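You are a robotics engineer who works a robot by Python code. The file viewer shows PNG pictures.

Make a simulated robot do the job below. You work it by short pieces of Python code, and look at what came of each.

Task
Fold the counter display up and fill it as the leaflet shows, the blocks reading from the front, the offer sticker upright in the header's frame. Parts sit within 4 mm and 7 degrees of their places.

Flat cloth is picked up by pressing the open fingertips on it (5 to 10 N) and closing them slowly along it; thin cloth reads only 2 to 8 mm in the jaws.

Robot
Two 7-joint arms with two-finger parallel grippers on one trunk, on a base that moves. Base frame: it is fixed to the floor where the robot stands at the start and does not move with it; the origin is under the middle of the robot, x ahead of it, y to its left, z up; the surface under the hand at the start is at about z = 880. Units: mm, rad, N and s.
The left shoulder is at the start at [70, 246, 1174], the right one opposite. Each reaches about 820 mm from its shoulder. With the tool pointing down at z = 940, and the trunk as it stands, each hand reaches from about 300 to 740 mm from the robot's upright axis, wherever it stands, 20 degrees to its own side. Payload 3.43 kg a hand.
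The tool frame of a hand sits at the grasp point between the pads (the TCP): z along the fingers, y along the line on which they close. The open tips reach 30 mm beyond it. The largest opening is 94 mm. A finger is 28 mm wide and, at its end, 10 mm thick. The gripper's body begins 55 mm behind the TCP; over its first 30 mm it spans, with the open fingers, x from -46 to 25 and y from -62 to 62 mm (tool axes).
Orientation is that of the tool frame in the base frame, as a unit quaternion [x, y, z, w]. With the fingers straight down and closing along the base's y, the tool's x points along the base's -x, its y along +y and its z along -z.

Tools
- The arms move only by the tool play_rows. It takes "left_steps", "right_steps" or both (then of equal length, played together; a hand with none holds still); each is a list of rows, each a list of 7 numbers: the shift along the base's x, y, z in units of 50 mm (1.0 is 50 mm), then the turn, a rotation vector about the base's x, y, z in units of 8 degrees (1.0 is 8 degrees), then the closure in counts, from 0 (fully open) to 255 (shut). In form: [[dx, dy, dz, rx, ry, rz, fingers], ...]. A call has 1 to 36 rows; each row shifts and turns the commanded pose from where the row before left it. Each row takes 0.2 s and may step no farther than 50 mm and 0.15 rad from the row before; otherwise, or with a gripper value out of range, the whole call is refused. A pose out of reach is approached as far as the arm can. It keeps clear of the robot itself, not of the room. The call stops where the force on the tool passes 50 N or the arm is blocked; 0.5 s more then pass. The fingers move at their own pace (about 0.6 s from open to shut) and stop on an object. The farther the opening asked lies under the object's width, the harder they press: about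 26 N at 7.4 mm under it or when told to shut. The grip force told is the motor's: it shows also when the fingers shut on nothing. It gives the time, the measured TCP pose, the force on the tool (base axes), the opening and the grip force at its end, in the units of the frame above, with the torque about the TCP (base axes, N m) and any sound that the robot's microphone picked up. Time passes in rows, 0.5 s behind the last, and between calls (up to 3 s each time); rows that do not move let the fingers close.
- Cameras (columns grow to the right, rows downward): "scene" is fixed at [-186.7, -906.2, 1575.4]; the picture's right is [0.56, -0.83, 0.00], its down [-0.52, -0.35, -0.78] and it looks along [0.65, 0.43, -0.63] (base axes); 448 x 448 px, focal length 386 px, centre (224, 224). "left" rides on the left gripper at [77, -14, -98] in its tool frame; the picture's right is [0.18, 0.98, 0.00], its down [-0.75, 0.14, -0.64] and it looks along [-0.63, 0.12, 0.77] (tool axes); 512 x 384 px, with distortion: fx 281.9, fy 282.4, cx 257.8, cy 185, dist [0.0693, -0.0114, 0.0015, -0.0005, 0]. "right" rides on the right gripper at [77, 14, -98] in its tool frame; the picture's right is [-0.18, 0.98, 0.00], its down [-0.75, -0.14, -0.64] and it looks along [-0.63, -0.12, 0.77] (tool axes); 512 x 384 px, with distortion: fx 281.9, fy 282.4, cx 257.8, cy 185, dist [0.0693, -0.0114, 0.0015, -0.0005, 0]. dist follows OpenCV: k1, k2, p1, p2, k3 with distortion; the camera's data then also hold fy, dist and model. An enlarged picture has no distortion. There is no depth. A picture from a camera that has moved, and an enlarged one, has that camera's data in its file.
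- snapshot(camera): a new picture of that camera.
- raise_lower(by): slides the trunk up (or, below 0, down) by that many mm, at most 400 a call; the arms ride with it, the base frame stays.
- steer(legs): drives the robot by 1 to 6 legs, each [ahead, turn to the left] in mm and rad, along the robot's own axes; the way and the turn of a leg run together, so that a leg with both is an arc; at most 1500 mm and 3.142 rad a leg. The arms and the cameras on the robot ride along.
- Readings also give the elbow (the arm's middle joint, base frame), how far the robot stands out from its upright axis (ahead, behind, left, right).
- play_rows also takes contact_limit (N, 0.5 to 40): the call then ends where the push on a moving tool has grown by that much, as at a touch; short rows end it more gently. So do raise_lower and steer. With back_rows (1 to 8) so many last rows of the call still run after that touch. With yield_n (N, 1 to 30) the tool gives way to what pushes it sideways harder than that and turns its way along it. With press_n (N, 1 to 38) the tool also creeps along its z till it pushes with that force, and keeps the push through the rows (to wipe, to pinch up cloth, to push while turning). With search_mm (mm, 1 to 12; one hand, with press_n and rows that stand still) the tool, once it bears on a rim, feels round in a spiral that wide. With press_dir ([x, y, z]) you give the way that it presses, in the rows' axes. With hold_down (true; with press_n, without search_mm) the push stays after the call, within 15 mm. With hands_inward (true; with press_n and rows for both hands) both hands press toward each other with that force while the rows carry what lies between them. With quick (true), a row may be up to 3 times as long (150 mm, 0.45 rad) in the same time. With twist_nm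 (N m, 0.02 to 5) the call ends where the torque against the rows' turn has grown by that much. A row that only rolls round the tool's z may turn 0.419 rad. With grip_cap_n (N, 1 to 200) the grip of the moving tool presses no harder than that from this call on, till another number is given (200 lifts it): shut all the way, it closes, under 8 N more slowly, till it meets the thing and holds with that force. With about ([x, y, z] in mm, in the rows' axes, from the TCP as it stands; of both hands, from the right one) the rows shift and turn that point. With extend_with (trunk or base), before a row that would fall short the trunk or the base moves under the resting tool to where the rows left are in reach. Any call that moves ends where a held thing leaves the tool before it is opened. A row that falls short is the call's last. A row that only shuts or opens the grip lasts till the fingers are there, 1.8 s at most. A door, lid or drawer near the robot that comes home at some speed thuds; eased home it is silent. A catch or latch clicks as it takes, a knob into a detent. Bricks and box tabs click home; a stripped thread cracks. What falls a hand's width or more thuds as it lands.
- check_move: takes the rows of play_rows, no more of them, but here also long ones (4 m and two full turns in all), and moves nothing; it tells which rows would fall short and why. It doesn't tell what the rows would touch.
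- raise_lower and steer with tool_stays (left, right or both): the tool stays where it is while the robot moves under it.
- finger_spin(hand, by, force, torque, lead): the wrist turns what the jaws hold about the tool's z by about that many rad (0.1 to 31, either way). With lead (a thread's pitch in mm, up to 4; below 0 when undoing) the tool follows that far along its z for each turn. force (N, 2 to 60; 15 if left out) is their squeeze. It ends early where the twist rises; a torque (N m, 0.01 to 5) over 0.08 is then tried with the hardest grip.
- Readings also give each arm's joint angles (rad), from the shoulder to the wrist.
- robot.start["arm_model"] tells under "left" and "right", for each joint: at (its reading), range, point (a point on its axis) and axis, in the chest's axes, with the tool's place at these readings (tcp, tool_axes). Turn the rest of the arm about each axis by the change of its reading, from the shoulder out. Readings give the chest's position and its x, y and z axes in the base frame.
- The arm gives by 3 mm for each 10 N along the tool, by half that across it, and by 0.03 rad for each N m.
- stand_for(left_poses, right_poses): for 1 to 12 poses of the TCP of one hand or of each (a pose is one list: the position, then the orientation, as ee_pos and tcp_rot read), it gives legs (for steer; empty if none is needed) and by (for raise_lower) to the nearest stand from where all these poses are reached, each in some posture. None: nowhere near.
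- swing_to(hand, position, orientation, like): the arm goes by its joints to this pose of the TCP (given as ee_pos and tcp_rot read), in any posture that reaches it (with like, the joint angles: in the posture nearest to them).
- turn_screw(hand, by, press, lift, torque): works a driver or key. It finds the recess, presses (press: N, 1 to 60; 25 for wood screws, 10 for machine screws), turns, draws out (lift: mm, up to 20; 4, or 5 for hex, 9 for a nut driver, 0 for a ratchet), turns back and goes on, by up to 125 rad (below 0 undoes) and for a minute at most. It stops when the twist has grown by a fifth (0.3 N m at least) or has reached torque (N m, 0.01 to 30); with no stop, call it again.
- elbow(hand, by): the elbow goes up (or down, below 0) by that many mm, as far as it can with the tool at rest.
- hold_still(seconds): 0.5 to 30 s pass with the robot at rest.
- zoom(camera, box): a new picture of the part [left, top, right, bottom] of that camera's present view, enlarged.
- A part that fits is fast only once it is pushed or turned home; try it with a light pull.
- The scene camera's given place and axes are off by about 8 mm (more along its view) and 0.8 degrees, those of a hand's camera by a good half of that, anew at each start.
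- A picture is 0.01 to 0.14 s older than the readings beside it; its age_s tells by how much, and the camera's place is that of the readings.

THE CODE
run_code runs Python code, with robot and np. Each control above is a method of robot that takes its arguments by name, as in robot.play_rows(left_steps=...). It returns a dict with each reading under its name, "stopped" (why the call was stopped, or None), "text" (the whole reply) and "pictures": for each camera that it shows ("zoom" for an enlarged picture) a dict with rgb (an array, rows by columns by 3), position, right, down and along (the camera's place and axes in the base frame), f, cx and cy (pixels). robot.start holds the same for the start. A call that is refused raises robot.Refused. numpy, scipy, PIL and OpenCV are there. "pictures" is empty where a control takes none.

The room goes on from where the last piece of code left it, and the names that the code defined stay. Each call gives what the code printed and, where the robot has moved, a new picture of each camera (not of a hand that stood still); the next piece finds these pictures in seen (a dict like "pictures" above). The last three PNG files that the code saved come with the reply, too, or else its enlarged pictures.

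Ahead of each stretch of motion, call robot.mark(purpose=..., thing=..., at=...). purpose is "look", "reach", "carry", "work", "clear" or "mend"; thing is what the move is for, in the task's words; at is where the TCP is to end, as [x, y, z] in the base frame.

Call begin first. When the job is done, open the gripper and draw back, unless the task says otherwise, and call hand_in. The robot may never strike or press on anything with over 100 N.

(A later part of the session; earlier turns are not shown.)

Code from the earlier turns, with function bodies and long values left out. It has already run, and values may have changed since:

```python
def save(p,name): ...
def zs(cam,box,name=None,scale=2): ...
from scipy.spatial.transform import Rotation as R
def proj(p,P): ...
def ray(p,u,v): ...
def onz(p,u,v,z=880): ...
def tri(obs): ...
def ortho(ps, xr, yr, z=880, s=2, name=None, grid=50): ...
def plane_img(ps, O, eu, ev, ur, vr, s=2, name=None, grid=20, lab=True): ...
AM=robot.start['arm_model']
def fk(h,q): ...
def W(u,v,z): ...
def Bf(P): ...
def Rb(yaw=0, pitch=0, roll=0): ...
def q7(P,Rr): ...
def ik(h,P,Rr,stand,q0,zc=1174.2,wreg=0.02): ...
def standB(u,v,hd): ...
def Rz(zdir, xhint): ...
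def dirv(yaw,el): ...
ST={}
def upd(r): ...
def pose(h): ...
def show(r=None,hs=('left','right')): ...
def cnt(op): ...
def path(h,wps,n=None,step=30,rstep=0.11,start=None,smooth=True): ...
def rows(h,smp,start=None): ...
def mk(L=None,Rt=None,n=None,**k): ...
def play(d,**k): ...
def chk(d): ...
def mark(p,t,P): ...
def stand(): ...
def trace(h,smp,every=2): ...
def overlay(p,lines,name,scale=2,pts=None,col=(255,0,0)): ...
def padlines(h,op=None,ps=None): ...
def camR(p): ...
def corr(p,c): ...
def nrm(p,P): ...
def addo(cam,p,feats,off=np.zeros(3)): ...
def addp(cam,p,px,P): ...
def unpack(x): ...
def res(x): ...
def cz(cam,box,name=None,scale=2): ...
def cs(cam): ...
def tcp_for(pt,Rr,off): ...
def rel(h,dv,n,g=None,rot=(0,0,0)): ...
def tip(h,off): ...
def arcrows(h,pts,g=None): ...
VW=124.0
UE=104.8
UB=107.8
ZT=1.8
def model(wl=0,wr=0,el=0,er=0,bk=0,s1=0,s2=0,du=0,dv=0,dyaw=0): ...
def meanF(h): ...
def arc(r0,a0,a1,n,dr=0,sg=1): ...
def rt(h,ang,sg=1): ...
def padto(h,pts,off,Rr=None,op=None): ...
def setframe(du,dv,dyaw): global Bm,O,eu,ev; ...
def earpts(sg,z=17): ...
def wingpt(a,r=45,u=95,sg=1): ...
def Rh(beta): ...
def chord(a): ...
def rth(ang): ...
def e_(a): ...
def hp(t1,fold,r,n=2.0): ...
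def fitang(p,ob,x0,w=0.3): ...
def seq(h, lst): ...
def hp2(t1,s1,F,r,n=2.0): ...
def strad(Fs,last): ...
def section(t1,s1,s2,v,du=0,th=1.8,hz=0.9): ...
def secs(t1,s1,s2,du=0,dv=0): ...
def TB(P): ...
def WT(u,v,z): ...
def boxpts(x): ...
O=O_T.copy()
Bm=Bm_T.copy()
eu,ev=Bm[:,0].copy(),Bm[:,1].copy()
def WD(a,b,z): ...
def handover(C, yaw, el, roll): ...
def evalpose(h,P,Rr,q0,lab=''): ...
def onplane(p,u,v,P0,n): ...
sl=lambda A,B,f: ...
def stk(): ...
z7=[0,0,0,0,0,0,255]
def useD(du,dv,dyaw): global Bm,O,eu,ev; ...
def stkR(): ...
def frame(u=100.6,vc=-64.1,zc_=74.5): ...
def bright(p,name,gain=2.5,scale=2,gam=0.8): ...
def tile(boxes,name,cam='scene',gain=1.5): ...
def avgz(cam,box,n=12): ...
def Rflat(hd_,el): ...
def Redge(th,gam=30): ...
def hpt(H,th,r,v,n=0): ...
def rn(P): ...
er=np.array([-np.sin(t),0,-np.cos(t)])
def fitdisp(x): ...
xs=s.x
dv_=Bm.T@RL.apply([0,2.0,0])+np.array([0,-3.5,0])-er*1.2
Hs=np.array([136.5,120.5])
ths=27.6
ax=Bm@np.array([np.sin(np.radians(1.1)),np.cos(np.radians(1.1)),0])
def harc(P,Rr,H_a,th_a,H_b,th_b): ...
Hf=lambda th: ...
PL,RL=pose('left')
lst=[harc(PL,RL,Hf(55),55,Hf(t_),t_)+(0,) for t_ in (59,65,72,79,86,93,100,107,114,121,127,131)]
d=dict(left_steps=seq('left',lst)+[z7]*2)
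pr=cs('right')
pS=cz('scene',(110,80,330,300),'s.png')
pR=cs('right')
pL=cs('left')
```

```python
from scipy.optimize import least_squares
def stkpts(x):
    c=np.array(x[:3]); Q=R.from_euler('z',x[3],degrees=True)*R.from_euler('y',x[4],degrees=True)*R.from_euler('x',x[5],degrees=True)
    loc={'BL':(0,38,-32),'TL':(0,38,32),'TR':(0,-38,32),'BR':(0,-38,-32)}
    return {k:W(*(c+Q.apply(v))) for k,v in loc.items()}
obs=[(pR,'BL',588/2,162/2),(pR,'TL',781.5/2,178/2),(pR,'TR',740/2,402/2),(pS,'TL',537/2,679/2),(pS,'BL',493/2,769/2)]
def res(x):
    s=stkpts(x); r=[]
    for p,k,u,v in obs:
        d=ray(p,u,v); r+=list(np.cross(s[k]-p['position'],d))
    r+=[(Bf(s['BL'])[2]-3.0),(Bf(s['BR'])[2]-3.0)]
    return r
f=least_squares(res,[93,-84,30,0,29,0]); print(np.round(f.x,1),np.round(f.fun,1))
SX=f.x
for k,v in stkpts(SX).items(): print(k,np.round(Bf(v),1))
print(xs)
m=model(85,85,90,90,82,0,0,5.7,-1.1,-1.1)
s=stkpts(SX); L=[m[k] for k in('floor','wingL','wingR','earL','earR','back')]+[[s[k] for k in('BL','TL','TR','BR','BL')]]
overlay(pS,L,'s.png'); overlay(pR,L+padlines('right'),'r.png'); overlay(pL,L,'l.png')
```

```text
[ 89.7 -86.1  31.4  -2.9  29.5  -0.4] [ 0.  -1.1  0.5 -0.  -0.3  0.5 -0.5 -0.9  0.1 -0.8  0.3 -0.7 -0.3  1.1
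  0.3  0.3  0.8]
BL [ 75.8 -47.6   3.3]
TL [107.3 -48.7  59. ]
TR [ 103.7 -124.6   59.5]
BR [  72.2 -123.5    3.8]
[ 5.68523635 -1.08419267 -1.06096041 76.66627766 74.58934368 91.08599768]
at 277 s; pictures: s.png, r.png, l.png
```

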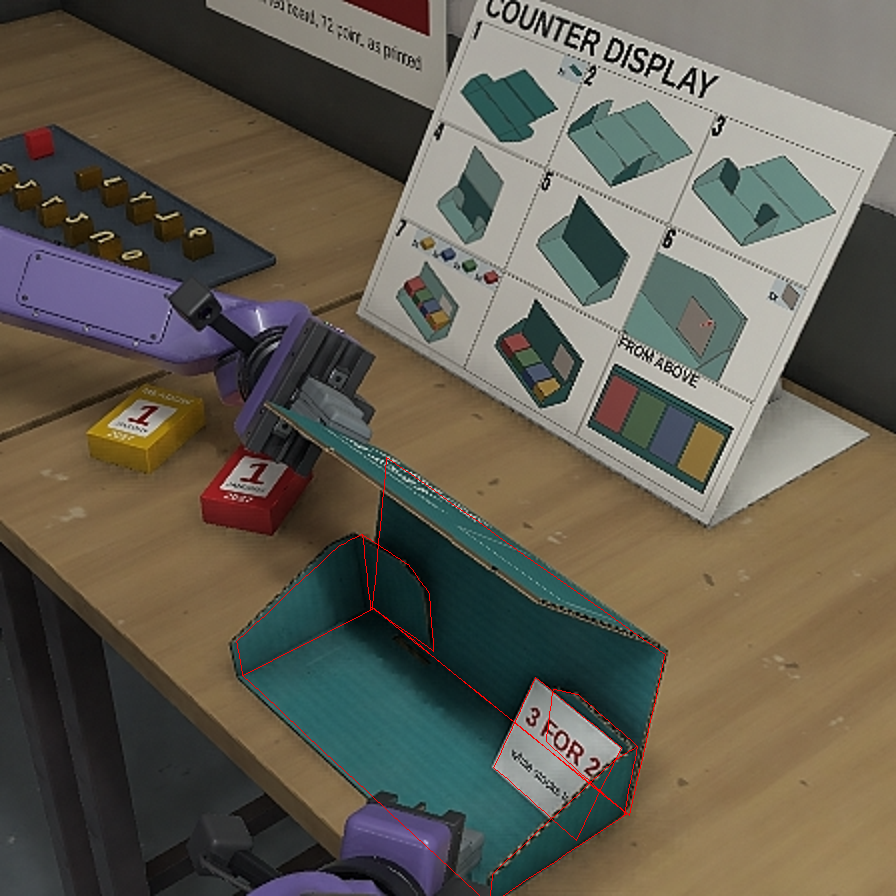

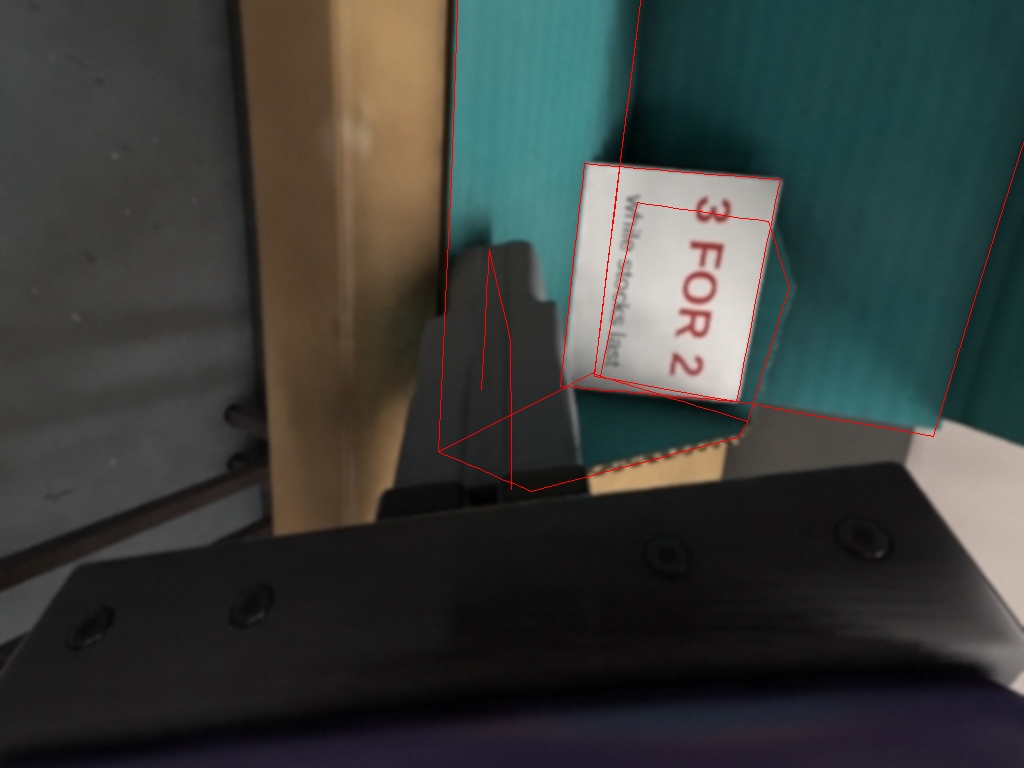

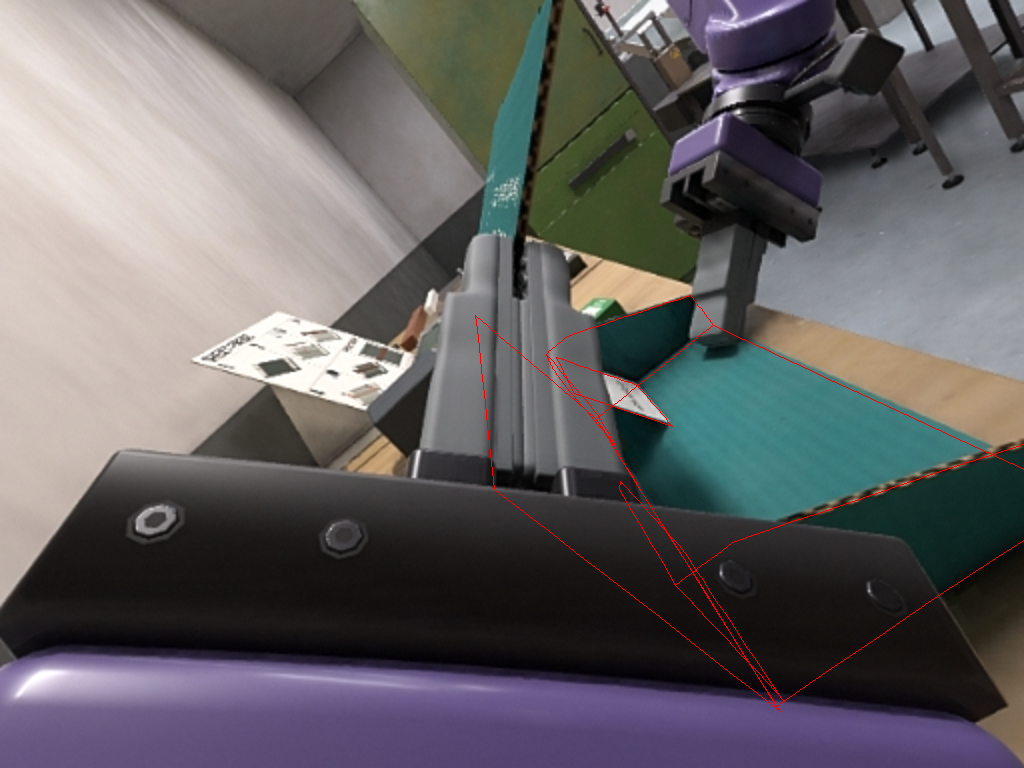

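```python
print([ (j['range']) for j in robot.start['arm_model']['left']['joints']] if 'joints' in robot.start['arm_model']['left'] else robot.start['arm_model']['left'].keys())
zc=ST['chest position'][2]
def Rg(h,el,roll=0): return Rz(dirv(h,el),(0,0,-1))*R.from_euler('z',roll,degrees=True)
q0=np.array(ST['left_joint angles'])
for h in(-49,-58,-65):
  for el in (30,36):
    for roll in (0,20,-20):
        Rr=Rg(h,el,roll); P=tcp_for((98,-52,24),Rr,(0,0,30))
        M=Bm.T@Rr.as_matrix()
        print('y',np.round(M[:,1],2),end=' ')
        evalpose('left',P,Rr,q0,f'{h} {el} {roll}')
P0,R0=pose('left')
for th in (138,145,152):
    P,Rr=harc(P0,R0,Hf(131),131,Hf(th),th); evalpose('left',P,Rr,q0,str(th))
```

```text
dict_keys(['at', 'range', 'point', 'axis', 'slides', 'tcp', 'tool_axes'])
y [0.75 0.66 0.  ] -49 30 0 left tcp [ 81. -32.  39.] err 0.0 marg 0.13 [ 2.22  0.04  0.43  2.38 -0.28  1.36 -0.79] elb [ 60. 175. 448.] wr [-27.  92. 134.]
y [0.82 0.49 0.3 ] -49 30 20 left tcp [ 81. -32.  39.] err 0.0 marg 0.13 [ 2.24 -0.01  0.42  2.38 -0.27  1.36 -1.08] elb [ 49. 164. 453.] wr [-27.  92. 134.]
y [ 0.6   0.75 -0.3 ] -49 30 -20 left tcp [ 81. -32.  39.] err 0.1 marg 0.13 [ 1.81  0.63  0.75  2.38 -0.4   1.41 -1.14] elb [133. 312. 331.] wr [-27.  92. 134.]
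y [0.75 0.66 0.  ] -49 36 0 left tcp [ 82. -34.  42.] err 0.0 marg 0.14 [ 2.31  0.02  0.44  2.38 -0.12  1.15 -0.72] elb [ 43. 176. 470.] wr [-19.  82. 153.]
y [0.84 0.46 0.28] -49 36 20 left tcp [ 82. -34.  42.] err 0.0 marg 0.14 [ 2.33 -0.03  0.43  2.38 -0.12  1.14 -1.01] elb [ 33. 167. 474.] wr [-19.  82. 153.]
y [ 0.58  0.77 -0.28] -49 36 -20 left tcp [ 82. -34.  42.] err 0.0 marg 0.14 [ 2.13  0.35  0.57  2.38 -0.14  1.23 -0.78] elb [103. 247. 419.] wr [-19.  82. 153.]
y [ 0.85  0.53 -0.  ] -58 30 0 left tcp [ 84. -30.  39.] err 0.0 marg 0.13 [ 2.14  0.35  0.44  2.38 -0.47  1.21 -1.01] elb [104. 252. 419.] wr [ -3. 110. 134.]
y [0.89 0.35 0.3 ] -58 30 20 left tcp [ 84. -30.  39.] err 0.0 marg 0.13 [ 2.18  0.25  0.39  2.38 -0.48  1.22 -1.25] elb [ 90. 228. 434.] wr [ -3. 109. 134.]
y [ 0.71  0.64 -0.3 ] -58 30 -20 left tcp [ 84. -30.  39.] err 0.0 marg 0.13 [ 2.08  0.45  0.48  2.38 -0.46  1.19 -0.76] elb [114. 275. 402.] wr [ -3. 110. 134.]
y [ 0.85  0.53 -0.  ] -58 36 0 left tcp [ 85. -31.  42.] err 0.0 marg 0.13 [ 2.27  0.22  0.41  2.38 -0.31  1.04 -0.84] elb [ 76. 225. 456.] wr [  4.  99. 153.]
y [0.9  0.33 0.28] -58 36 20 left tcp [ 85. -31.  42.] err 0.0 marg 0.13 [ 2.3   0.14  0.38  2.38 -0.33  1.04 -1.09] elb [ 61. 207. 466.] wr [  4.  99. 153.]
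y [ 0.69  0.67 -0.28] -58 36 -20 left tcp [ 85. -31.  42.] err 0.0 marg 0.13 [ 2.23  0.31  0.44  2.38 -0.29  1.04 -0.6 ] elb [ 89. 245. 443.] wr [  4.  99. 153.]
y [0.91 0.42 0.  ] -65 30 0 left tcp [ 87. -28.  39.] err 0.0 marg 0.15 [ 2.09  0.56  0.46  2.37 -0.55  1.   -1.11] elb [117. 307. 395.] wr [ 18. 121. 134.]
y [0.92 0.24 0.3 ] -65 30 20 left tcp [ 87. -28.  39.] err 0.0 marg 0.15 [ 2.13  0.49  0.42  2.37 -0.58  1.03 -1.37] elb [112. 289. 409.] wr [ 18. 121. 134.]
y [ 0.78  0.55 -0.3 ] -65 30 -20 left tcp [ 87. -28.  39.] err 0.0 marg 0.15 [ 2.04  0.63  0.5   2.37 -0.53  0.98 -0.84] elb [121. 323. 381.] wr [ 18. 121. 134.]
y [0.91 0.42 0.  ] -65 36 0 left tcp [ 88. -30.  42.] err 0.0 marg 0.15 [ 2.23  0.39  0.4   2.36 -0.4   0.89 -0.95] elb [ 96. 270. 439.] wr [ 23. 109. 153.]
y [0.94 0.21 0.28] -65 36 20 left tcp [ 88. -30.  42.] err 0.0 marg 0.15 [ 2.26  0.32  0.37  2.36 -0.44  0.91 -1.2 ] elb [ 86. 252. 451.] wr [ 23. 109. 153.]
y [ 0.77  0.58 -0.28] -65 36 -20 left tcp [ 88. -30.  42.] err 0.0 marg 0.15 [ 2.19  0.47  0.44  2.36 -0.37  0.88 -0.7 ] elb [104. 288. 426.] wr [ 23. 109. 153.]
138 left tcp [107. 138. 151.] err 0.0 marg 0.46 [ 2.51  1.86  0.14  2.05  0.44 -1.31  0.6 ] elb [-38. 551. 213.] wr [165. 310.  95.]
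145 left tcp [110. 138. 154.] err 0.0 marg 0.46 [ 2.5   1.87  0.14  2.05  0.48 -1.3   0.68] elb [-41. 551. 211.] wr [161. 310.  91.]
152 left tcp [113. 138. 156.] err 0.0 marg 0.45 [ 2.49  1.88  0.14  2.06  0.51 -1.28  0.75] elb [-44. 552. 209.] wr [156. 310.  88.]
at 277 s; pictures: none, as the robot has not moved
```

```python
print(np.round(robot.start['arm_model']['left']['range'],2))
def Rgu(h,el,roll=0): return Rz(dirv(h,el),(0,0,1))*R.from_euler('z',roll,degrees=True)
q=q0
for th in (145,160,172):
    P,Rr=harc(P0,R0,Hf(131),131,Hf(th),th); q=evalpose('left',P,Rr,q,str(th))
P172,R172=P,Rr; q172=q
smp=path('left',[(P172+R172.apply([0,0,-60]),R172,14),(W(20,150,170),Rgu(-62,15),20),(tcp_for((60,-10,70),Rgu(-49,33),(0,0,30)),Rgu(-49,33),20),(tcp_for((98,-52,24),Rgu(-49,33),(0,0,30)),Rgu(-49,33),20)],start=(P172,R172))
q=q172
for i,(P,Rr,g) in enumerate(smp): q=evalpose('left',P,Rr,q,str(i))
```

```text
[[-1.15  2.97]
 [-0.4   2.57]
 [-2.57  2.57]
 [ 0.03  2.51]
 [-2.86  2.86]
 [-2.86  2.86]
 [-3.    3.  ]]
145 left tcp [110. 138. 154.] err 0.0 marg 0.46 [ 2.5   1.87  0.14  2.05  0.48 -1.3   0.68] elb [-41. 551. 211.] wr [161. 310.  91.]
160 left tcp [118. 138. 157.] err 0.0 marg 0.44 [ 2.42  1.81  0.16  2.07  0.66 -1.27  0.76] elb [-34. 553. 227.] wr [151. 310.  85.]
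172 left tcp [124. 138. 159.] err 0.0 marg 0.42 [ 2.34  1.78  0.2   2.09  0.77 -1.24  0.84] elb [-31. 554. 236.] wr [142. 311.  82.]
0 left tcp [128. 172. 143.] err 0.0 marg 0.48 [ 2.2   1.85  0.33  2.03  0.73 -1.35  0.94] elb [-52. 561. 230.] wr [146. 345.  66.]
1 left tcp [130. 192. 135.] err 0.0 marg 0.52 [ 2.14  1.87  0.37  2.    0.73 -1.43  0.99] elb [-61. 565. 230.] wr [147. 365.  57.]
2 left tcp [127. 191. 136.] err 0.0 marg 0.44 [ 2.01  1.95  0.51  2.07  0.63 -1.29  0.99] elb [-83. 572. 231.] wr [132. 370.  70.]
3 left tcp [117. 188. 139.] err 0.0 marg 0.33 [ 1.88  2.02  0.65  2.18  0.54 -1.12  0.98] elb [-109.  578.  237.] wr [108. 371.  87.]
4 left tcp [103. 184. 144.] err 0.0 marg 0.21 [ 1.74  2.09  0.77  2.31  0.48 -0.96  0.94] elb [-133.  584.  251.] wr [ 80. 368. 106.]
5 left tcp [ 85. 178. 150.] err 0.0 marg 0.07 [ 1.59  2.16  0.89  2.44  0.46 -0.81  0.87] elb [-153.  587.  273.] wr [ 50. 363. 127.]
6 left tcp [ 67. 171. 156.] err 12.4 marg 0.00 [ 1.29  2.12  1.1   2.51  0.69 -0.78  0.66] elb [-137.  586.  316.] wr [ 33. 359. 137.]
7 left tcp [ 49. 165. 162.] err 37.6 marg 0.00 [ 1.18  2.08  1.17  2.51  0.76 -0.79  0.6 ] elb [-123.  584.  328.] wr [ 31. 357. 134.]
8 left tcp [ 34. 158. 167.] err 60.8 marg 0.00 [ 1.15  2.07  1.18  2.51  0.77 -0.76  0.58] elb [-118.  583.  329.] wr [ 30. 355. 132.]
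9 left tcp [ 24. 153. 169.] err 80.8 marg 0.00 [ 1.14  2.05  1.2   2.51  0.76 -0.72  0.58] elb [-113.  582.  330.] wr [ 30. 353. 131.]
10 left tcp [ 19. 148. 169.] err 94.8 marg 0.00 [ 1.12  2.03  1.23  2.51  0.76 -0.65  0.58] elb [-107.  581.  330.] wr [ 34. 348. 134.]
11 left tcp [ 19. 133. 162.] err 101.3 marg 0.00 [ 1.24  1.95  1.13  2.51  0.81 -0.5   0.47] elb [-91. 580. 309.] wr [ 35. 325. 129.]
12 left tcp [ 23. 108. 149.] err 103.2 marg 0.00 [ 1.72  1.86  0.66  2.51  1.15 -0.27 -0.02] elb [-69. 573. 261.] wr [ 28. 284. 120.]
13 left tcp [ 28.  78. 132.] err 99.8 marg 0.00 [ 2.02  1.33  0.31  2.51  2.34 -0.79 -0.7 ] elb [ 53. 500. 302.] wr [  8. 225. 115.]
14 left tcp [ 34.  47. 113.] err 82.2 marg 0.00 [-0.03  0.95  2.29  2.51  2.86 -1.03 -1.69] elb [-33. 484. 107.] wr [-56. 149. 114.]
15 left tcp [41. 19. 94.] err 49.1 marg 0.00 [-0.66 -0.29  2.52  2.51  2.86 -1.1  -3.  ] elb [-334.  283.   64.] wr [-85.  86. 173.]
16 left tcp [48. -2. 77.] err 25.6 marg 0.00 [-0.68 -0.3   2.52  2.51  2.86 -1.11 -3.  ] elb [-338.  282.   67.] wr [-87.  85. 173.]
17 left tcp [ 63. -18.  59.] err 24.4 marg 0.00 [-0.64 -0.32  2.56  2.44  2.86 -1.07 -3.  ] elb [-330.  274.   62.] wr [-78.  74. 158.]
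18 left tcp [ 81. -33.  40.] err 30.3 marg 0.00 [-0.44 -0.06  2.57  2.34  2.86 -1.09 -2.66] elb [-258.  317.   22.] wr [-68.  61. 128.]
at 277 s; pictures: none, as the robot has not moved
```

```python
zc0=ST['chest position'][2]; print(zc0, stand())
def clr(h,q,zc_,th):
    # min distance of the forearm/wrist axis to the header plate at angle th
    x,y,t=stand(); Rc=R.from_euler('z',t).as_matrix(); p,M,pts=fk(h,q); pts=Bf(pts@Rc.T+[x,y,zc_]); tcp=Bf(Rc@p+[x,y,zc_])
    A=np.concatenate([np.linspace(pts[3],pts[5],20),np.linspace(pts[5],pts[5]+(tcp-pts[5])*0.6,8)])
    Hp=np.array([hpt(Hf(th),th,r,v) for r in np.linspace(0,116,9) for v in np.linspace(-121,121,21)])
    return np.linalg.norm(A[:,None]-Hp[None],axis=2).min()
for dz in (100,160):
    zc=zc0+dz; print('--- dz',dz)
    q=evalpose('left',P0,R0,q0,'now')
    evalpose('right',*pose('right'),np.array(ST['right_joint angles']),'now')
    for th in (150,170):
        P,Rr=harc(P0,R0,Hf(131),131,Hf(th),th); q=evalpose('left',P,Rr,q,str(th))
    for nm,RG in (('up',Rgu),('down',Rg)):
        smp=path('left',[(P+Rr.apply([0,0,-45]),Rr,14),(W(10,110,130),RG(-60,15),20),(tcp_for((60,-10,70),RG(-49,33),(0,0,30)),RG(-49,33),20),(tcp_for((98,-52,24),RG(-49,33),(0,0,30)),RG(-49,33),20)],start=(P,Rr))
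        qq=q
        for i,(P_,Rr_,g) in enumerate(smp):
            if i%3==0 or i==len(smp)-1:
                qq=evalpose('left',P_,Rr_,qq,nm+str(i)); print('      clr',round(clr('left',qq,zc,158)),round(clr('left',qq,zc,130)))
zc=zc0
```

```text
1174.4 (27.6, -273.7, -0.78)
--- dz 100
now left tcp [104. 138. 148.] err 0.0 marg 0.18 [ 2.79  2.2  -0.13  1.79  0.1  -1.51  0.67] elb [-70. 514. 220.] wr [168. 310.  99.]
now right tcp [ -6. -97.  24.] err 0.0 marg 0.45 [ 1.6   0.51  0.57  2.07 -0.99  0.82  0.5 ] elb [-232. -371.  378.] wr [-152. -175.  117.]
150 left tcp [112. 138. 155.] err 0.0 marg 0.20 [ 2.77  2.21 -0.14  1.79  0.21 -1.46  0.88] elb [-75. 515. 219.] wr [158. 310.  89.]
170 left tcp [123. 138. 159.] err 0.0 marg 0.24 [ 2.73  2.2  -0.15  1.82  0.32 -1.36  1.07] elb [-79. 519. 222.] wr [143. 311.  82.]
up0 left tcp [127. 171. 145.] err 0.0 marg 0.29 [ 2.67  2.17 -0.12  1.75  0.4  -1.48  1.09] elb [-81. 527. 232.] wr [147. 343.  68.]
      clr 120 120
up3 left tcp [105. 170. 136.] err 0.0 marg 0.47 [ 2.33  2.09  0.06  1.98  0.4  -1.12  0.85] elb [-104.  557.  274.] wr [ 90. 353.  90.]
      clr 126 125
up6 left tcp [ 47. 143. 134.] err 0.0 marg 0.18 [ 1.98  2.17  0.19  2.34  0.37 -0.59  0.45] elb [-153.  574.  304.] wr [ -8. 324. 132.]
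      clr 132 112
up9 left tcp [ 10. 113. 131.] err 13.0 marg 0.00 [ 2.01  2.25 -0.02  2.51  1.25 -0.25 -0.75] elb [-177.  568.  290.] wr [-73. 278. 156.]
      clr 147 106
up12 left tcp [ 29.  49. 107.] err 6.9 marg 0.00 [ 2.71  2.22 -0.61  2.51  2.85 -0.85 -1.9 ] elb [-96. 517. 213.] wr [-72. 183. 184.]
      clr 124 82
up15 left tcp [ 64. -19.  60.] err 14.6 marg 0.00 [ 2.93  2.57 -0.75  2.23  2.86 -0.96 -2.  ] elb [-115.  435.  141.] wr [-59. 104. 142.]
      clr 122 103
up16 left tcp [ 81. -33.  40.] err 18.9 marg 0.00 [ 2.97  2.57 -0.74  2.14  2.86 -0.86 -2.01] elb [-106.  430.  140.] wr [-39. 102. 121.]
      clr 113 106
down0 left tcp [127. 171. 144.] err 0.0 marg 0.29 [ 2.67  2.17 -0.12  1.75  0.4  -1.49  1.09] elb [-81. 527. 232.] wr [147. 343.  68.]
      clr 120 120
down3 left tcp [125. 178. 138.] err 0.0 marg 0.32 [ 2.65  2.13 -0.08  1.75  0.32 -1.49  0.91] elb [-76. 533. 242.] wr [158. 356.  80.]
      clr 129 129
down6 left tcp [116. 175. 137.] err 0.0 marg 0.40 [ 2.57  2.07 -0.    1.82  0.2  -1.4   0.63] elb [-74. 543. 261.] wr [157. 357. 103.]
      clr 127 127
down9 left tcp [101. 169. 136.] err 0.0 marg 0.53 [ 2.41  2.03  0.14  1.94  0.04 -1.24  0.35] elb [-81. 554. 281.] wr [142. 354. 129.]
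      clr 123 122
down12 left tcp [ 83. 162. 135.] err 0.0 marg 0.42 [ 2.23  2.06  0.31  2.09 -0.17 -1.05  0.11] elb [-101.  564.  292.] wr [116. 348. 154.]
      clr 118 116
down15 left tcp [ 63. 154. 135.] err 0.0 marg 0.26 [ 2.07  2.11  0.43  2.26 -0.4  -0.84 -0.12] elb [-124.  572.  304.] wr [ 81. 338. 176.]
      clr 115 108
down18 left tcp [ 44. 144. 135.] err 0.0 marg 0.11 [ 1.93  2.14  0.49  2.41 -0.63 -0.59 -0.37] elb [-142.  578.  319.] wr [ 40. 325. 192.]
      clr 117 100
down21 left tcp [ 28. 135. 134.] err 3.4 marg 0.00 [ 1.72  2.03  0.54  2.51 -0.41 -0.23 -1.09] elb [-120.  583.  352.] wr [  2. 311. 196.]
      clr 123 96
down24 left tcp [ 16. 125. 133.] err 18.5 marg 0.00 [ 1.84  2.03  0.3   2.51  0.71 -0.14 -2.67] elb [-122.  580.  335.] wr [-27. 299. 176.]
      clr 132 100
down27 left tcp [ 10. 115. 131.] err 21.3 marg 0.00 [ 2.01  2.35  0.04  2.51  0.4  -0.06 -2.97] elb [-201.  561.  282.] wr [-61. 282. 160.]
      clr 142 105
down30 left tcp [ 18.  85. 121.] err 21.8 marg 0.00 [ 2.2   2.56 -0.18  2.51 -0.26  0.26 -2.8 ] elb [-236.  520.  225.] wr [-75. 232. 163.]
      clr 134 93
down33 left tcp [49. -1. 79.] err 0.0 marg 0.04 [ 2.93  2.49 -0.71  2.37 -0.61  1.11 -2.68] elb [-103.  450.  152.] wr [-56. 119. 182.]
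      clr 114 80
down35 left tcp [ 81. -33.  40.] err 14.7 marg 0.00 [ 2.97  2.57 -0.68  2.18 -0.51  0.9  -2.66] elb [-104.  431.  141.] wr [-24. 105. 140.]
      clr 101 87
--- dz 160
now left tcp [104. 138. 148.] err 0.0 marg 0.08 [ 2.89  2.33 -0.23  1.59  0.05 -1.64  0.67] elb [-74. 488. 250.] wr [168. 310.  99.]
now right tcp [ -6. -97.  24.] err 0.0 marg 0.64 [ 1.43  0.43  0.57  1.87 -1.12  0.85  0.59] elb [-221. -355.  392.] wr [-152. -175.  117.]
150 left tcp [112. 138. 155.] err 0.0 marg 0.10 [ 2.87  2.33 -0.25  1.59  0.17 -1.6   0.89] elb [-78. 488. 249.] wr [158. 310.  89.]
170 left tcp [123. 138. 159.] err 0.0 marg 0.13 [ 2.84  2.32 -0.27  1.61  0.28 -1.5   1.09] elb [-83. 493. 251.] wr [143. 311.  82.]
up0 left tcp [127. 171. 145.] err 0.0 marg 0.15 [ 2.81  2.3  -0.24  1.53  0.35 -1.63  1.13] elb [-84. 498. 256.] wr [147. 343.  68.]
      clr 120 120
up3 left tcp [105. 170. 136.] err 0.0 marg 0.39 [ 2.55  2.18 -0.18  1.77  0.36 -1.23  0.85] elb [-101.  536.  297.] wr [ 90. 353.  90.]
      clr 126 125
up6 left tcp [ 47. 143. 134.] err 0.0 marg 0.38 [ 2.21  2.17 -0.08  2.13  0.41 -0.69  0.4 ] elb [-140.  560.  331.] wr [ -8. 324. 132.]
      clr 132 112
up9 left tcp [ 10. 113. 131.] err 0.0 marg 0.14 [ 2.1   2.41 -0.12  2.37  0.72 -0.17 -0.37] elb [-211.  548.  319.] wr [-78. 276. 173.]
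      clr 145 101
up12 left tcp [ 29.  49. 107.] err 0.0 marg 0.15 [ 2.56  2.42 -0.51  2.36 -0.71  0.62  0.73] elb [-156.  505.  250.] wr [-73. 185. 191.]
      clr 124 78
up15 left tcp [ 64. -19.  60.] err 1.3 marg 0.00 [ 2.97  2.57 -0.76  2.09 -0.64  0.87  0.63] elb [-106.  430.  200.] wr [-40. 103. 164.]
      clr 107 82
up16 left tcp [ 81. -33.  40.] err 19.7 marg 0.00 [ 2.97  2.57 -0.73  2.01 -0.59  0.73  0.67] elb [-105.  430.  200.] wr [-24. 110. 143.]
      clr 100 85
down0 left tcp [127. 171. 144.] err 0.0 marg 0.15 [ 2.81  2.3  -0.25  1.53  0.35 -1.63  1.13] elb [-84. 498. 256.] wr [147. 343.  68.]
      clr 120 120
down3 left tcp [125. 178. 138.] err 0.0 marg 0.17 [ 2.8   2.28 -0.2   1.53  0.24 -1.63  0.95] elb [-81. 504. 263.] wr [158. 356.  80.]
      clr 129 129
down6 left tcp [116. 175. 137.] err 0.0 marg 0.23 [ 2.73  2.22 -0.15  1.63  0.1  -1.52  0.66] elb [-82. 516. 277.] wr [157. 357. 103.]
      clr 127 127
down9 left tcp [101. 169. 136.] err 0.0 marg 0.35 [ 2.61  2.16 -0.08  1.76 -0.04 -1.33  0.34] elb [-86. 533. 299.] wr [142. 354. 129.]
      clr 123 122
down12 left tcp [ 83. 162. 135.] err 0.0 marg 0.46 [ 2.45  2.11  0.03  1.92 -0.19 -1.1   0.02] elb [-95. 549. 321.] wr [116. 348. 154.]
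      clr 118 116
down15 left tcp [ 63. 154. 135.] err 0.0 marg 0.42 [ 2.27  2.11  0.14  2.09 -0.37 -0.85 -0.27] elb [-112.  560.  338.] wr [ 81. 338. 176.]
      clr 115 108
down18 left tcp [ 44. 144. 135.] err 0.0 marg 0.27 [ 2.13  2.13  0.19  2.24 -0.56 -0.58 -0.57] elb [-130.  568.  350.] wr [ 40. 325. 192.]
      clr 117 100
down21 left tcp [ 28. 135. 134.] err 0.0 marg 0.16 [ 2.05  2.17  0.16  2.35 -0.75 -0.32 -0.9 ] elb [-147.  570.  355.] wr [ -1. 310. 200.]
      clr 123 95
down24 left tcp [ 16. 125. 133.] err 0.0 marg 0.10 [ 2.05  2.25  0.05  2.42 -0.92 -0.1  -1.25] elb [-172.  566.  344.] wr [-40. 294. 199.]
      clr 133 94
down27 left tcp [ 10. 115. 131.] err 0.0 marg 0.10 [ 2.08  2.45 -0.06  2.42 -0.95 -0.04 -1.74] elb [-224.  546.  319.] wr [-70. 277. 188.]
      clr 141 96
down30 left tcp [ 18.  85. 121.] err 0.0 marg 0.10 [ 2.37  2.24 -0.4   2.41 -1.05  0.48 -1.95] elb [-145.  543.  299.] wr [-81. 232. 191.]
      clr 132 82
down33 left tcp [49. -1. 79.] err 0.0 marg 0.05 [ 2.92  2.5  -0.77  2.2  -0.68  0.93 -2.5 ] elb [-106.  450.  211.] wr [-56. 119. 182.]
      clr 114 80
down35 left tcp [ 81. -33.  40.] err 19.7 marg 0.00 [ 2.97  2.57 -0.73  2.01 -0.59  0.73 -2.47] elb [-105.  430.  200.] wr [-24. 110. 143.]
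      clr 100 85
at 277 s; pictures: none, as the robot has not moved
```

```python
x0,y0,t0=stand()
def newstand(back,turn):
    # arc leg approx
    if abs(turn)<1e-6: return (x0-back*np.cos(t0),y0-back*np.sin(t0),t0)
    r=-back/turn; return (x0+r*(np.sin(t0+turn)-np.sin(t0)),y0-r*(np.cos(t0+turn)-np.cos(t0)),t0+turn)
def ev2(h,P,Rr,st,q,zc_):
    q,e,m,pts=ik(h,P,Rr,st,q,zc_,wreg=0.05); return q,e,m,Bf(pts)
def clr2(pts,tcp,th):
    A=np.concatenate([np.linspace(pts[3],pts[5],20),np.linspace(pts[5],pts[5]+(tcp-pts[5])*0.6,8)])
    Hp=np.array([hpt(Hf(th),th,r,v) for r in np.linspace(0,116,9) for v in np.linspace(-121,121,21)])
    return np.linalg.norm(A[:,None]-Hp[None],axis=2).min()
P150,R150=harc(P0,R0,Hf(131),131,Hf(150),150)
qr0=np.array(ST['right_joint angles'])
for back,turn,dz in ((100,0,0),(150,0,0),(100,0.2,0),(150,0.2,0),(150,0.3,40),(100,0.2,60)):
    st=newstand(back,turn); z_=zc0+dz; print('=====',back,turn,dz,np.round(Bf([st[0],st[1],880])))
    q,e,m,pts=ev2('right',*pose('right'),st,qr0,z_); print('R now %.1f %.2f'%(e,m),np.round(q,2))
    q,e,m,pts=ev2('left',P0,R0,st,q0,z_); print('L now %.1f %.2f'%(e,m),np.round(q,2))
    for nm,RG in (('up',Rgu),):
        smp=path('left',[(P150,R150,2),(P150+R150.apply([0,0,-45]),R150,14),(W(0,110,120),RG(-60,15),20),(tcp_for((60,-10,70),RG(-49,33),(0,0,30)),RG(-49,33),20),(tcp_for((98,-52,24),RG(-49,33),(0,0,30)),RG(-49,33),20)],start=(P0,R0))
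        qq=q; ms=[];es=[];cl=[]
        for P_,Rr_,g in smp:
            qq,e,m,pts=ev2('left',P_,Rr_,st,qq,z_); ms.append(m); es.append(e); cl.append(clr2(pts,Bf(P_),138))
        print(nm,'min marg %.2f err %.1f'%(min(ms),max(es)),np.round(qq,2),'elb',np.round(pts[3]),'clr',np.round(cl[-8:]))
```

```text
===== 100 0 0 [-424.  166.   -1.]
R now 0.0 0.51 [ 1.86  0.61  0.7   2.01 -0.78  0.39  0.69]
L now 32.1 0.00 [ 2.97  2.22  0.    1.88 -0.05 -1.26  0.92]
up min marg 0.00 err 88.6 [ 2.97  2.57 -0.42  2.27 -0.13  0.79  0.23] elb [-184.  483.   43.] clr [126. 121. 107. 102. 105. 108. 111. 116.]
===== 150 0 0 [-468.  190.   -1.]
R now 0.0 0.69 [ 1.73  0.63  0.86  1.82 -0.77  0.2   0.72]
L now 0.0 1.01 [ 1.74  1.04  0.75  1.5   1.18 -1.61  0.35]
up min marg 0.00 err 18.9 [ 2.3  -0.4   0.03  1.85  2.86 -0.68  0.74] elb [-152.  164.  449.] clr [127. 122. 109.  89.  76.  72.  68.  64.]
===== 100 0.2 0 [-429.  157.   -1.]
R now 0.0 0.34 [ 2.    0.81  0.5   2.18 -0.79  0.54  0.6 ]
L now 96.4 0.00 [ 2.97  2.57 -0.01  2.01 -0.47 -1.18  1.13]
up min marg 0.00 err 151.1 [ 2.97  2.57 -0.45  2.18 -2.33 -0.48  3.  ] elb [-257.  514.   43.] clr [128. 127. 117. 112. 114. 117. 121. 126.]
===== 150 0.2 0 [-474.  177.   -1.]
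R now 0.0 0.51 [ 1.91  0.81  0.62  2.   -0.8   0.38  0.71]
L now 0.0 1.13 [ 1.57  0.73  0.95  1.24  1.18 -1.67  0.49]
up min marg 0.00 err 12.1 [ 2.23 -0.4   0.2   1.67  2.86 -0.57  0.53] elb [-152.  207.  432.] clr [127. 122. 109.  93.  84.  80.  78.  75.]
===== 150 0.3 40 [-477.  170.   -1.]
R now 0.0 0.51 [ 1.85  0.87  0.53  2.01 -0.94  0.52  0.73]
L now 163.6 0.00 [ 2.97  2.57 -0.14  1.99 -0.57 -0.99  1.01]
up min marg 0.00 err 216.0 [ 2.97  2.57 -0.52  2.12 -2.42 -0.4   3.  ] elb [-343.  541.   82.] clr [143. 142. 138. 134. 133. 135. 139. 143.]
===== 100 0.2 60 [-429.  157.   -1.]
R now 0.0 0.47 [ 1.78  0.75  0.54  2.04 -0.96  0.63  0.67]
L now 93.6 0.00 [ 2.97  2.57 -0.07  1.9  -0.45 -1.23  1.02]
up min marg 0.00 err 148.1 [ 2.97  2.57 -0.5   2.08 -2.38 -0.42  3.  ] elb [-258.  514.  102.] clr [127. 124. 114. 106. 108. 111. 116. 121.]
at 277 s; pictures: none, as the robot has not moved
```

```python
rng=np.random.default_rng(0)
def sols(h,P,Rr,st,z_,n=14):
    rg=np.array(AM[h]['range']); out=[]
    for i in range(n):
        qs=rg.mean(1)+(rng.random(7)-0.5)*(rg[:,1]-rg[:,0])*0.7
        q,e,m,pts=ik(h,P,Rr,st,qs,z_,wreg=0.03)
        if e<0.5: out.append((m,q,Bf(pts)))
    out.sort(key=lambda t:-t[0]); return out
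# laying pose: sticker gripped on its left edge, finger axis 33 deg toward its bottom
def Rlay(slope,gam=33,up=True):
    Rr=Rz(dirv(-90,gam),(0,0,1 if up else -1))   # sticker upright, facing -u
    return R.from_rotvec(Bm@np.array([np.radians(slope),0,0]))*R.from_rotvec(Bm@np.array([0,np.pi/2,0]))*Rr
print(np.round(Bm.T@Rlay(50).as_matrix(),2))
tasks={'A pick':('left',tcp_for((98,-52,24),Rgu(-49,33),(0,0,30)),Rgu(-49,33)),
 'T transit':('left',W(30,120,120),Rgu(-65,15)),
 'B lay50':('left',tcp_for((80,-35,135),Rlay(50),(0,0,30)),Rlay(50)),
 'B lay10':('left',tcp_for((80,-35,140),Rlay(10),(0,0,30)),Rlay(10)),
 'L now':('left',P0,R0),
 'C hdr':('right',W(40,-135,128),Rz(dirv(60,0),(-1,0,0))),
 'C2 hdr':('right',W(80,-100,128),Rz(dirv(80,0),(-1,0,0))),
 'R now':('right',)+pose('right')}
for back,turn,dz in ((0,0,0),(110,0,0),(120,0.15,0)):
    st=newstand(back,turn); print('=====',back,turn,dz)
    for k,(h,P,Rr) in tasks.items():
        s=sols(h,P,Rr,st,zc0+dz,10)
        print(k,[('%.2f'%m,np.round(q,1).tolist(),np.round(p[3]).tolist()) for m,q,p in s[:2]])
```

```text
[[ 0.84  0.   -0.54]
 [-0.35 -0.77 -0.54]
 [-0.42  0.64 -0.64]]
===== 0 0 0
A pick [('0.13', [1.2, 0.9, 1.3, 2.4, -0.4, 1.4, 1.1], [112.0, 385.0, 220.0]), ('0.13', [1.8, 0.7, 0.8, 2.4, -2.7, -1.4, -0.8], [133.0, 325.0, 323.0])]
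T transit []
B lay50 [('0.62', [1.5, 1.0, 1.6, 1.9, 1.9, 1.3, 0.6], [113.0, 408.0, 277.0]), ('0.62', [1.3, 1.0, 1.9, 1.9, 1.8, 1.4, 0.7], [111.0, 406.0, 248.0])]
B lay10 [('0.44', [0.8, 1.1, 2.1, 1.9, 2.3, 1.1, -0.1], [69.0, 455.0, 198.0]), ('0.44', [0.9, 1.1, 2.0, 1.9, 2.4, 1.0, -0.2], [74.0, 456.0, 211.0])]
L now [('0.47', [2.5, 1.2, -0.2, 2.0, 1.2, -1.6, 0.0], [53.0, 490.0, 359.0]), ('0.47', [1.5, 1.6, 1.1, 2.0, 0.7, -1.4, 0.3], [2.0, 541.0, 278.0])]
C hdr [('0.63', [1.8, 0.8, 0.8, 1.9, 1.0, -0.9, -0.7], [-307.0, -407.0, 322.0]), ('0.63', [1.9, 0.7, 0.6, 1.9, 1.2, -1.1, -0.8], [-283.0, -392.0, 357.0])]
C2 hdr [('1.02', [1.3, 0.6, 1.5, 1.5, 0.3, -1.2, 0.0], [-262.0, -379.0, 221.0]), ('1.02', [1.3, 0.6, 1.4, 1.5, 0.4, -1.2, -0.0], [-258.0, -380.0, 234.0])]
R now [('0.19', [1.1, 1.0, 1.4, 2.3, -0.0, 0.5, -0.7], [-374.0, -410.0, 210.0]), ('0.19', [1.4, 1.0, 1.1, 2.3, -0.2, 0.5, -0.4], [-348.0, -415.0, 247.0])]
===== 110 0 0
A pick [('0.47', [2.0, 0.5, 0.7, 2.0, -0.1, 1.0, 1.9], [25.0, 321.0, 380.0]), ('0.47', [0.9, 0.8, 1.8, 2.0, -0.1, 1.2, 0.8], [-1.0, 422.0, 163.0])]
T transit []
B lay50 [('0.90', [1.5, 0.7, 1.6, 1.4, 2.0, 1.5, 0.4], [39.0, 378.0, 287.0]), ('0.87', [1.8, 0.7, 1.1, 1.4, -0.0, -1.4, -2.1], [35.0, 368.0, 344.0])]
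B lay10 [('0.51', [1.0, 0.8, 2.1, 1.4, 2.2, 1.3, -0.2], [10.0, 423.0, 186.0]), ('0.44', [1.1, 0.8, 1.8, 1.4, 2.4, 1.3, -0.3], [18.0, 426.0, 213.0])]
L now [('0.84', [1.9, 1.1, 0.5, 1.7, 1.2, -1.6, 0.2], [-1.0, 496.0, 322.0]), ('0.84', [1.9, 1.1, 0.5, 1.7, 1.2, -1.6, 0.2], [0.0, 494.0, 324.0])]
C hdr [('1.10', [1.3, 0.7, 1.4, 1.4, 0.4, -1.0, -0.1], [-372.0, -335.0, 234.0]), ('1.10', [1.3, 0.7, 1.4, 1.4, 0.4, -1.0, -0.1], [-371.0, -336.0, 236.0])]
C2 hdr [('0.66', [1.3, 0.3, 1.6, 0.7, 0.4, -1.7, 0.3], [-276.0, -254.0, 212.0]), ('0.65', [1.2, 0.3, 1.8, 0.7, 0.2, -1.7, 0.3], [-280.0, -250.0, 196.0])]
R now [('0.54', [0.8, 0.8, 1.8, 2.0, -2.1, -0.5, 1.9], [-446.0, -331.0, 159.0]), ('0.54', [1.2, 0.9, 1.5, 2.0, 0.6, 0.3, -1.1], [-423.0, -349.0, 213.0])]
===== 120 0.15 0
A pick [('0.65', [1.7, 0.5, 1.0, 1.9, 0.0, 0.9, 1.5], [-2.0, 382.0, 303.0]), ('0.65', [1.4, 0.6, 1.4, 1.9, 0.0, 1.0, 1.1], [-10.0, 409.0, 237.0])]
T transit [('0.13', [2.2, 1.1, 0.4, 2.4, 2.5, -0.6, -0.6], [-79.0, 557.0, 366.0]), ('0.13', [2.1, 1.2, 0.5, 2.4, 2.5, -0.5, -0.8], [-86.0, 572.0, 342.0])]
B lay50 [('0.79', [1.6, 0.4, 1.5, 1.0, 2.0, 1.6, 0.2], [-2.0, 351.0, 296.0]), ('0.79', [1.5, 0.4, 1.7, 1.0, 1.8, 1.7, 0.2], [-3.0, 351.0, 272.0])]
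B lay10 [('0.64', [1.2, 0.5, 1.9, 1.2, 2.2, 1.4, -0.3], [-20.0, 400.0, 196.0])]
L now [('1.05', [1.3, 1.0, 1.4, 1.5, 0.8, -1.5, 0.5], [-51.0, 524.0, 237.0]), ('1.04', [1.9, 0.7, 0.4, 1.5, 1.5, -1.8, 0.3], [-17.0, 454.0, 339.0])]
C hdr [('0.99', [1.3, 0.9, 1.5, 1.5, 0.4, -1.0, -0.2], [-368.0, -354.0, 235.0]), ('0.99', [1.4, 0.9, 1.3, 1.5, 0.5, -1.0, -0.3], [-360.0, -355.0, 256.0])]
C2 hdr [('0.94', [1.3, 0.5, 1.5, 1.0, 0.4, -1.5, 0.2], [-275.0, -293.0, 223.0]), ('0.93', [1.4, 0.5, 1.3, 1.0, 0.6, -1.6, 0.1], [-269.0, -293.0, 241.0])]
R now [('0.45', [1.2, 1.1, 1.5, 2.1, 0.3, 0.4, -0.8], [-408.0, -364.0, 225.0]), ('0.45', [1.3, 1.0, 1.4, 2.1, 0.3, 0.3, -0.7], [-402.0, -365.0, 236.0])]
at 277 s; pictures: none, as the robot has not moved
```

```python
P0,R0=pose('left')
lst=[]
for th in (135,140,145,150):
    P,Rr=harc(P0,R0,Hf(131),131,Hf(th),th); lst.append((P,Rr,0))
P150,R150=P,Rr
mark('work','header',P150)
r=play({'left_steps':seq('left',lst)})
P1,R1=pose('left')
Rend=sl(R1,Rgu(-85,0),0.55); Pend=W(100,195,168)
Pa,Ra=harc(P1,R1,Hf(150),150,Hf(147),147)
Pb,Rb_=harc(P1,R1,Hf(150),150,Hf(144),144)
lst=[(P1,R1,12),(Pa,Ra,24),(Pb,Rb_,30),(Pb+ev*8,Rb_,30),(Pb+ev*22+[0,0,1],Rb_,30)]
for f in (0.33,0.66,1): lst.append((Pb+ev*22+(Pend-Pb-ev*22)*f,sl(Rb_,Rend,f),30))
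d={'left_steps':seq('left',lst)}
c=chk(d)
mark('clear','header',Pend)
r=play(d); show(hs=('right',))
pS=cz('scene',(110,80,330,300),'s.png')
```

```text
t 278.2 stopped: None | []
left uvz [112.7 138.8 154.6] z [-0.236 -0.907  0.348] x [-0.45  0.42  0.79] F [ 1.5  1.1 -1.6] T [ 0.03 -0.11  0.08] op 2.0 g 25.9 q [ 2.54  1.97  0.14  2.06  0.39 -1.26  0.82]
8 rows: every row is in reach
Traceback (most recent call last):
  File "code162", line 18, in <module>
    r=play(d); show(hs=('right',))
  File "code15", line 32, in play
    r=upd(robot.play_rows(**d,**k))
          ~~~~~~~~~~~~~~~^^^^^^^^^
Refused: row 6 steps farther than a row can; nothing moved
at 278 s; pictures: scene, left
```

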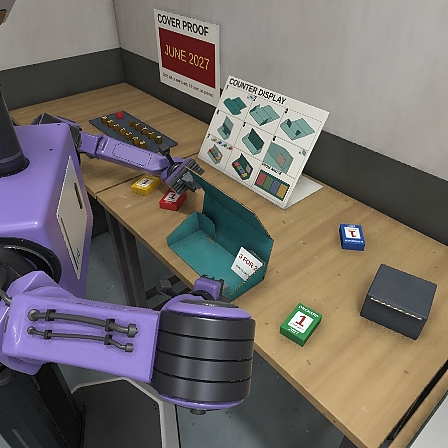

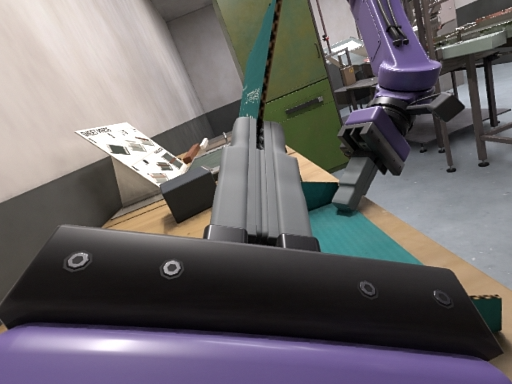

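```python
P1,R1=pose('left')
lst=[(P1,R1,12),(Pa,Ra,24),(Pb,Rb_,30),(Pb+ev*9,Rb_,30),(Pb+ev*26+[0,0,1],Rb_,30)]
for f in (0.25,0.5,0.75,1): lst.append((Pb+ev*26+(Pend-Pb-ev*26)*f,sl(Rb_,Rend,f),30))
print((Rend*Rb_.inv()).magnitude())
d={'left_steps':seq('left',lst)}
mark('clear','header',Pend)
r=play(d); show(hs=('right',))
pS=cz('scene',(110,80,330,300),'s.png')
```

```text
0.4725222009215969
t 280.9 stopped: None | []
left uvz [ 98.5 193.7 169.1] z [-0.03  -0.983  0.181] x [-0.23  0.18  0.96] F [ 0.2 -1.1 -0.2] T [0.02 0.01 0.03] op 30.1 g 0.1 q [ 1.9   2.18  0.8   2.29  0.23 -1.1   1.2 ]
right uvz [ -5.9 -97.1  23.5] z [ 0.772  0.408 -0.487] x [-0.47  0.88 -0.01] F [ 0.6 -1.7 12.1] T [ 0.1  -0.24 -0.04] op 0.0 g 20.2 q [ 1.94  0.59  0.55  2.33 -0.76  0.74  0.46]
at 281 s; pictures: scene, left, s.png
```

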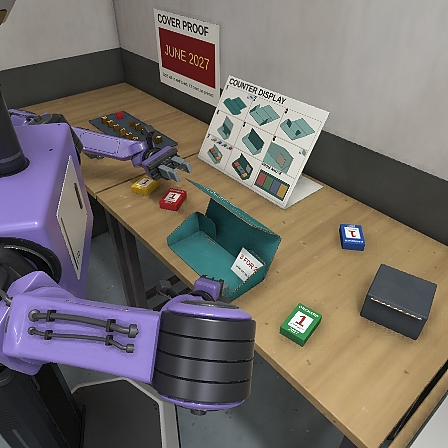

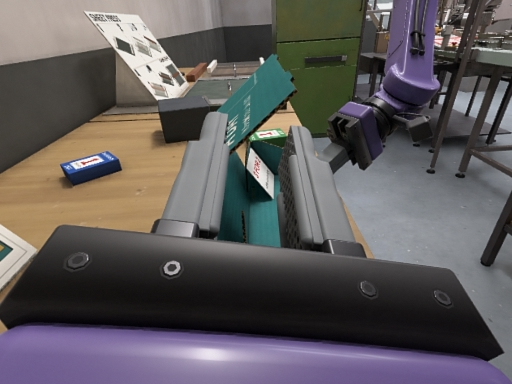

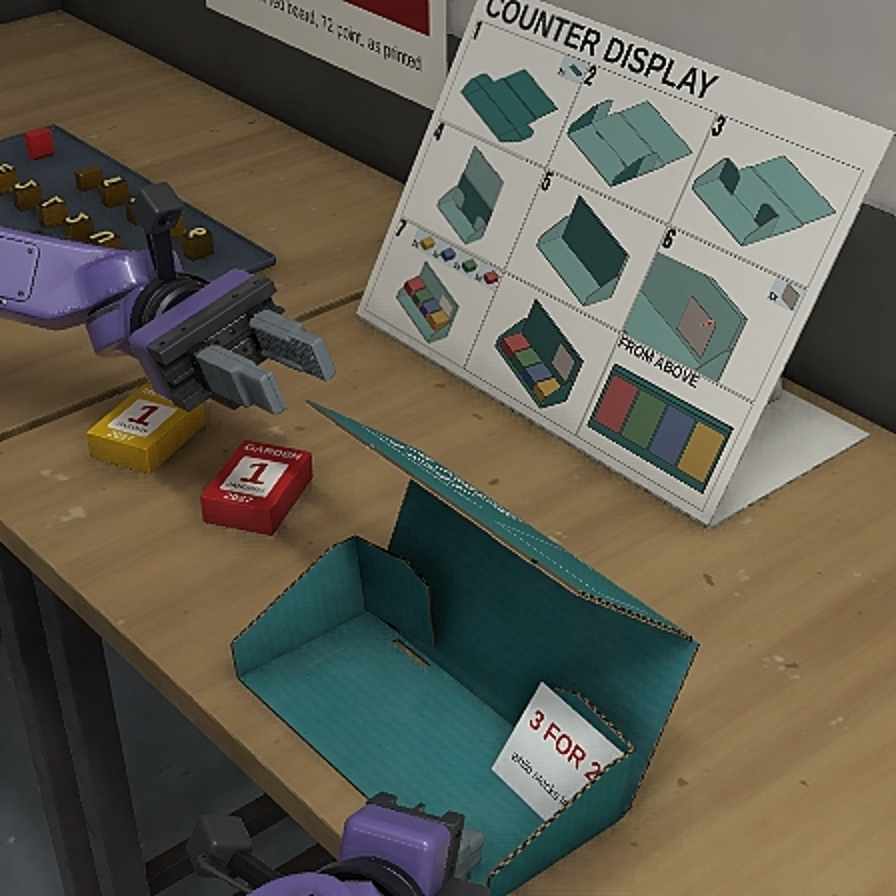

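```python
pR=cs('right'); pL=cs('left')
def fitm(x): return model(85,85,90,90,x[0],x[1],x[2],5.7,-1.1,-1.1)
ob=[(pS,'back',1,411/2,480/2),(pS,'back',2,699/2,643/2),(pS,'head',1,306/2,401/2),(pS,'head',2,579/2,595/2)]
def res(x):
    m=fitm(x); r=[]
    for p,k,i,u,v in ob: r+=list(np.cross(m[k][i]-p['position'],ray(p,u,v)))
    return r+[(x[1]-30)*0.02]
f=least_squares(res,[75,30,30]); print(np.round(f.x,1),np.round(f.fun,1)); m=fitm(f.x)
print('theta',270-f.x.sum()); print(np.round(Bf(m['head']),1))
L=[m[k] for k in('floor','wingL','wingR','earL','earR','back','head')]+[[s[k] for k in('BL','TL','TR','BR','BL')]]
overlay(pS,L,'s.png'); overlay(pR,L,'r.png'); overlay(pL,L,'l.png')
```

```text
[ 71.1 -28.8  99.4] [-9.8 15.5  1.7 -1.4 -2.6 -2.7  0.2 -0.1  0.1 -0.5  0.2 -0.4 -1.2]
theta 128.3540575889824
[[ 159.3  117.5  118.6]
 [  68.6  116.2  190.4]
 [  64.1 -120.7  190.4]
 [ 154.7 -125.5  118.6]
 [ 159.3  117.5  118.6]]
Traceback (most recent call last):
  File "code164", line 11, in <module>
    L=[m[k] for k in('floor','wingL','wingR','earL','earR','back','head')]+[[s[k] for k in('BL','TL','TR','BR','BL')]]
                                                                             ~^^^
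TypeError: list indices must be integers or slices, not str
at 281 s; pictures: none, as the robot has not moved
```

```python
ob=ob[1:]
f=least_squares(res,[75,30,30]); print(np.round(f.x,1),np.round(f.fun,1)); m=fitm(f.x)
print('theta',270-f.x.sum()); print(np.round(Bf(m['head']),1))
sk=stkpts(SX)
L=[m[k] for k in('floor','wingL','wingR','earL','earR','back','head')]+[[sk[k] for k in('BL','TL','TR','BR','BL')]]
overlay(pS,L,'s.png'); overlay(pR,L,'r.png'); overlay(pL,L,'l.png')
```

```text
[68.  26.  47.8] [ 0.3 -0.4  0.1  0.3 -0.1  0.2 -0.4  0.2 -0.3 -0.1]
theta 128.22942709681112
[[ 159.7  117.5  118.7]
 [  68.8  116.2  190.2]
 [  64.3 -120.7  190.2]
 [ 155.  -125.5  118.7]
 [ 159.7  117.5  118.7]]
at 281 s; pictures: s.png, r.png, l.png
```

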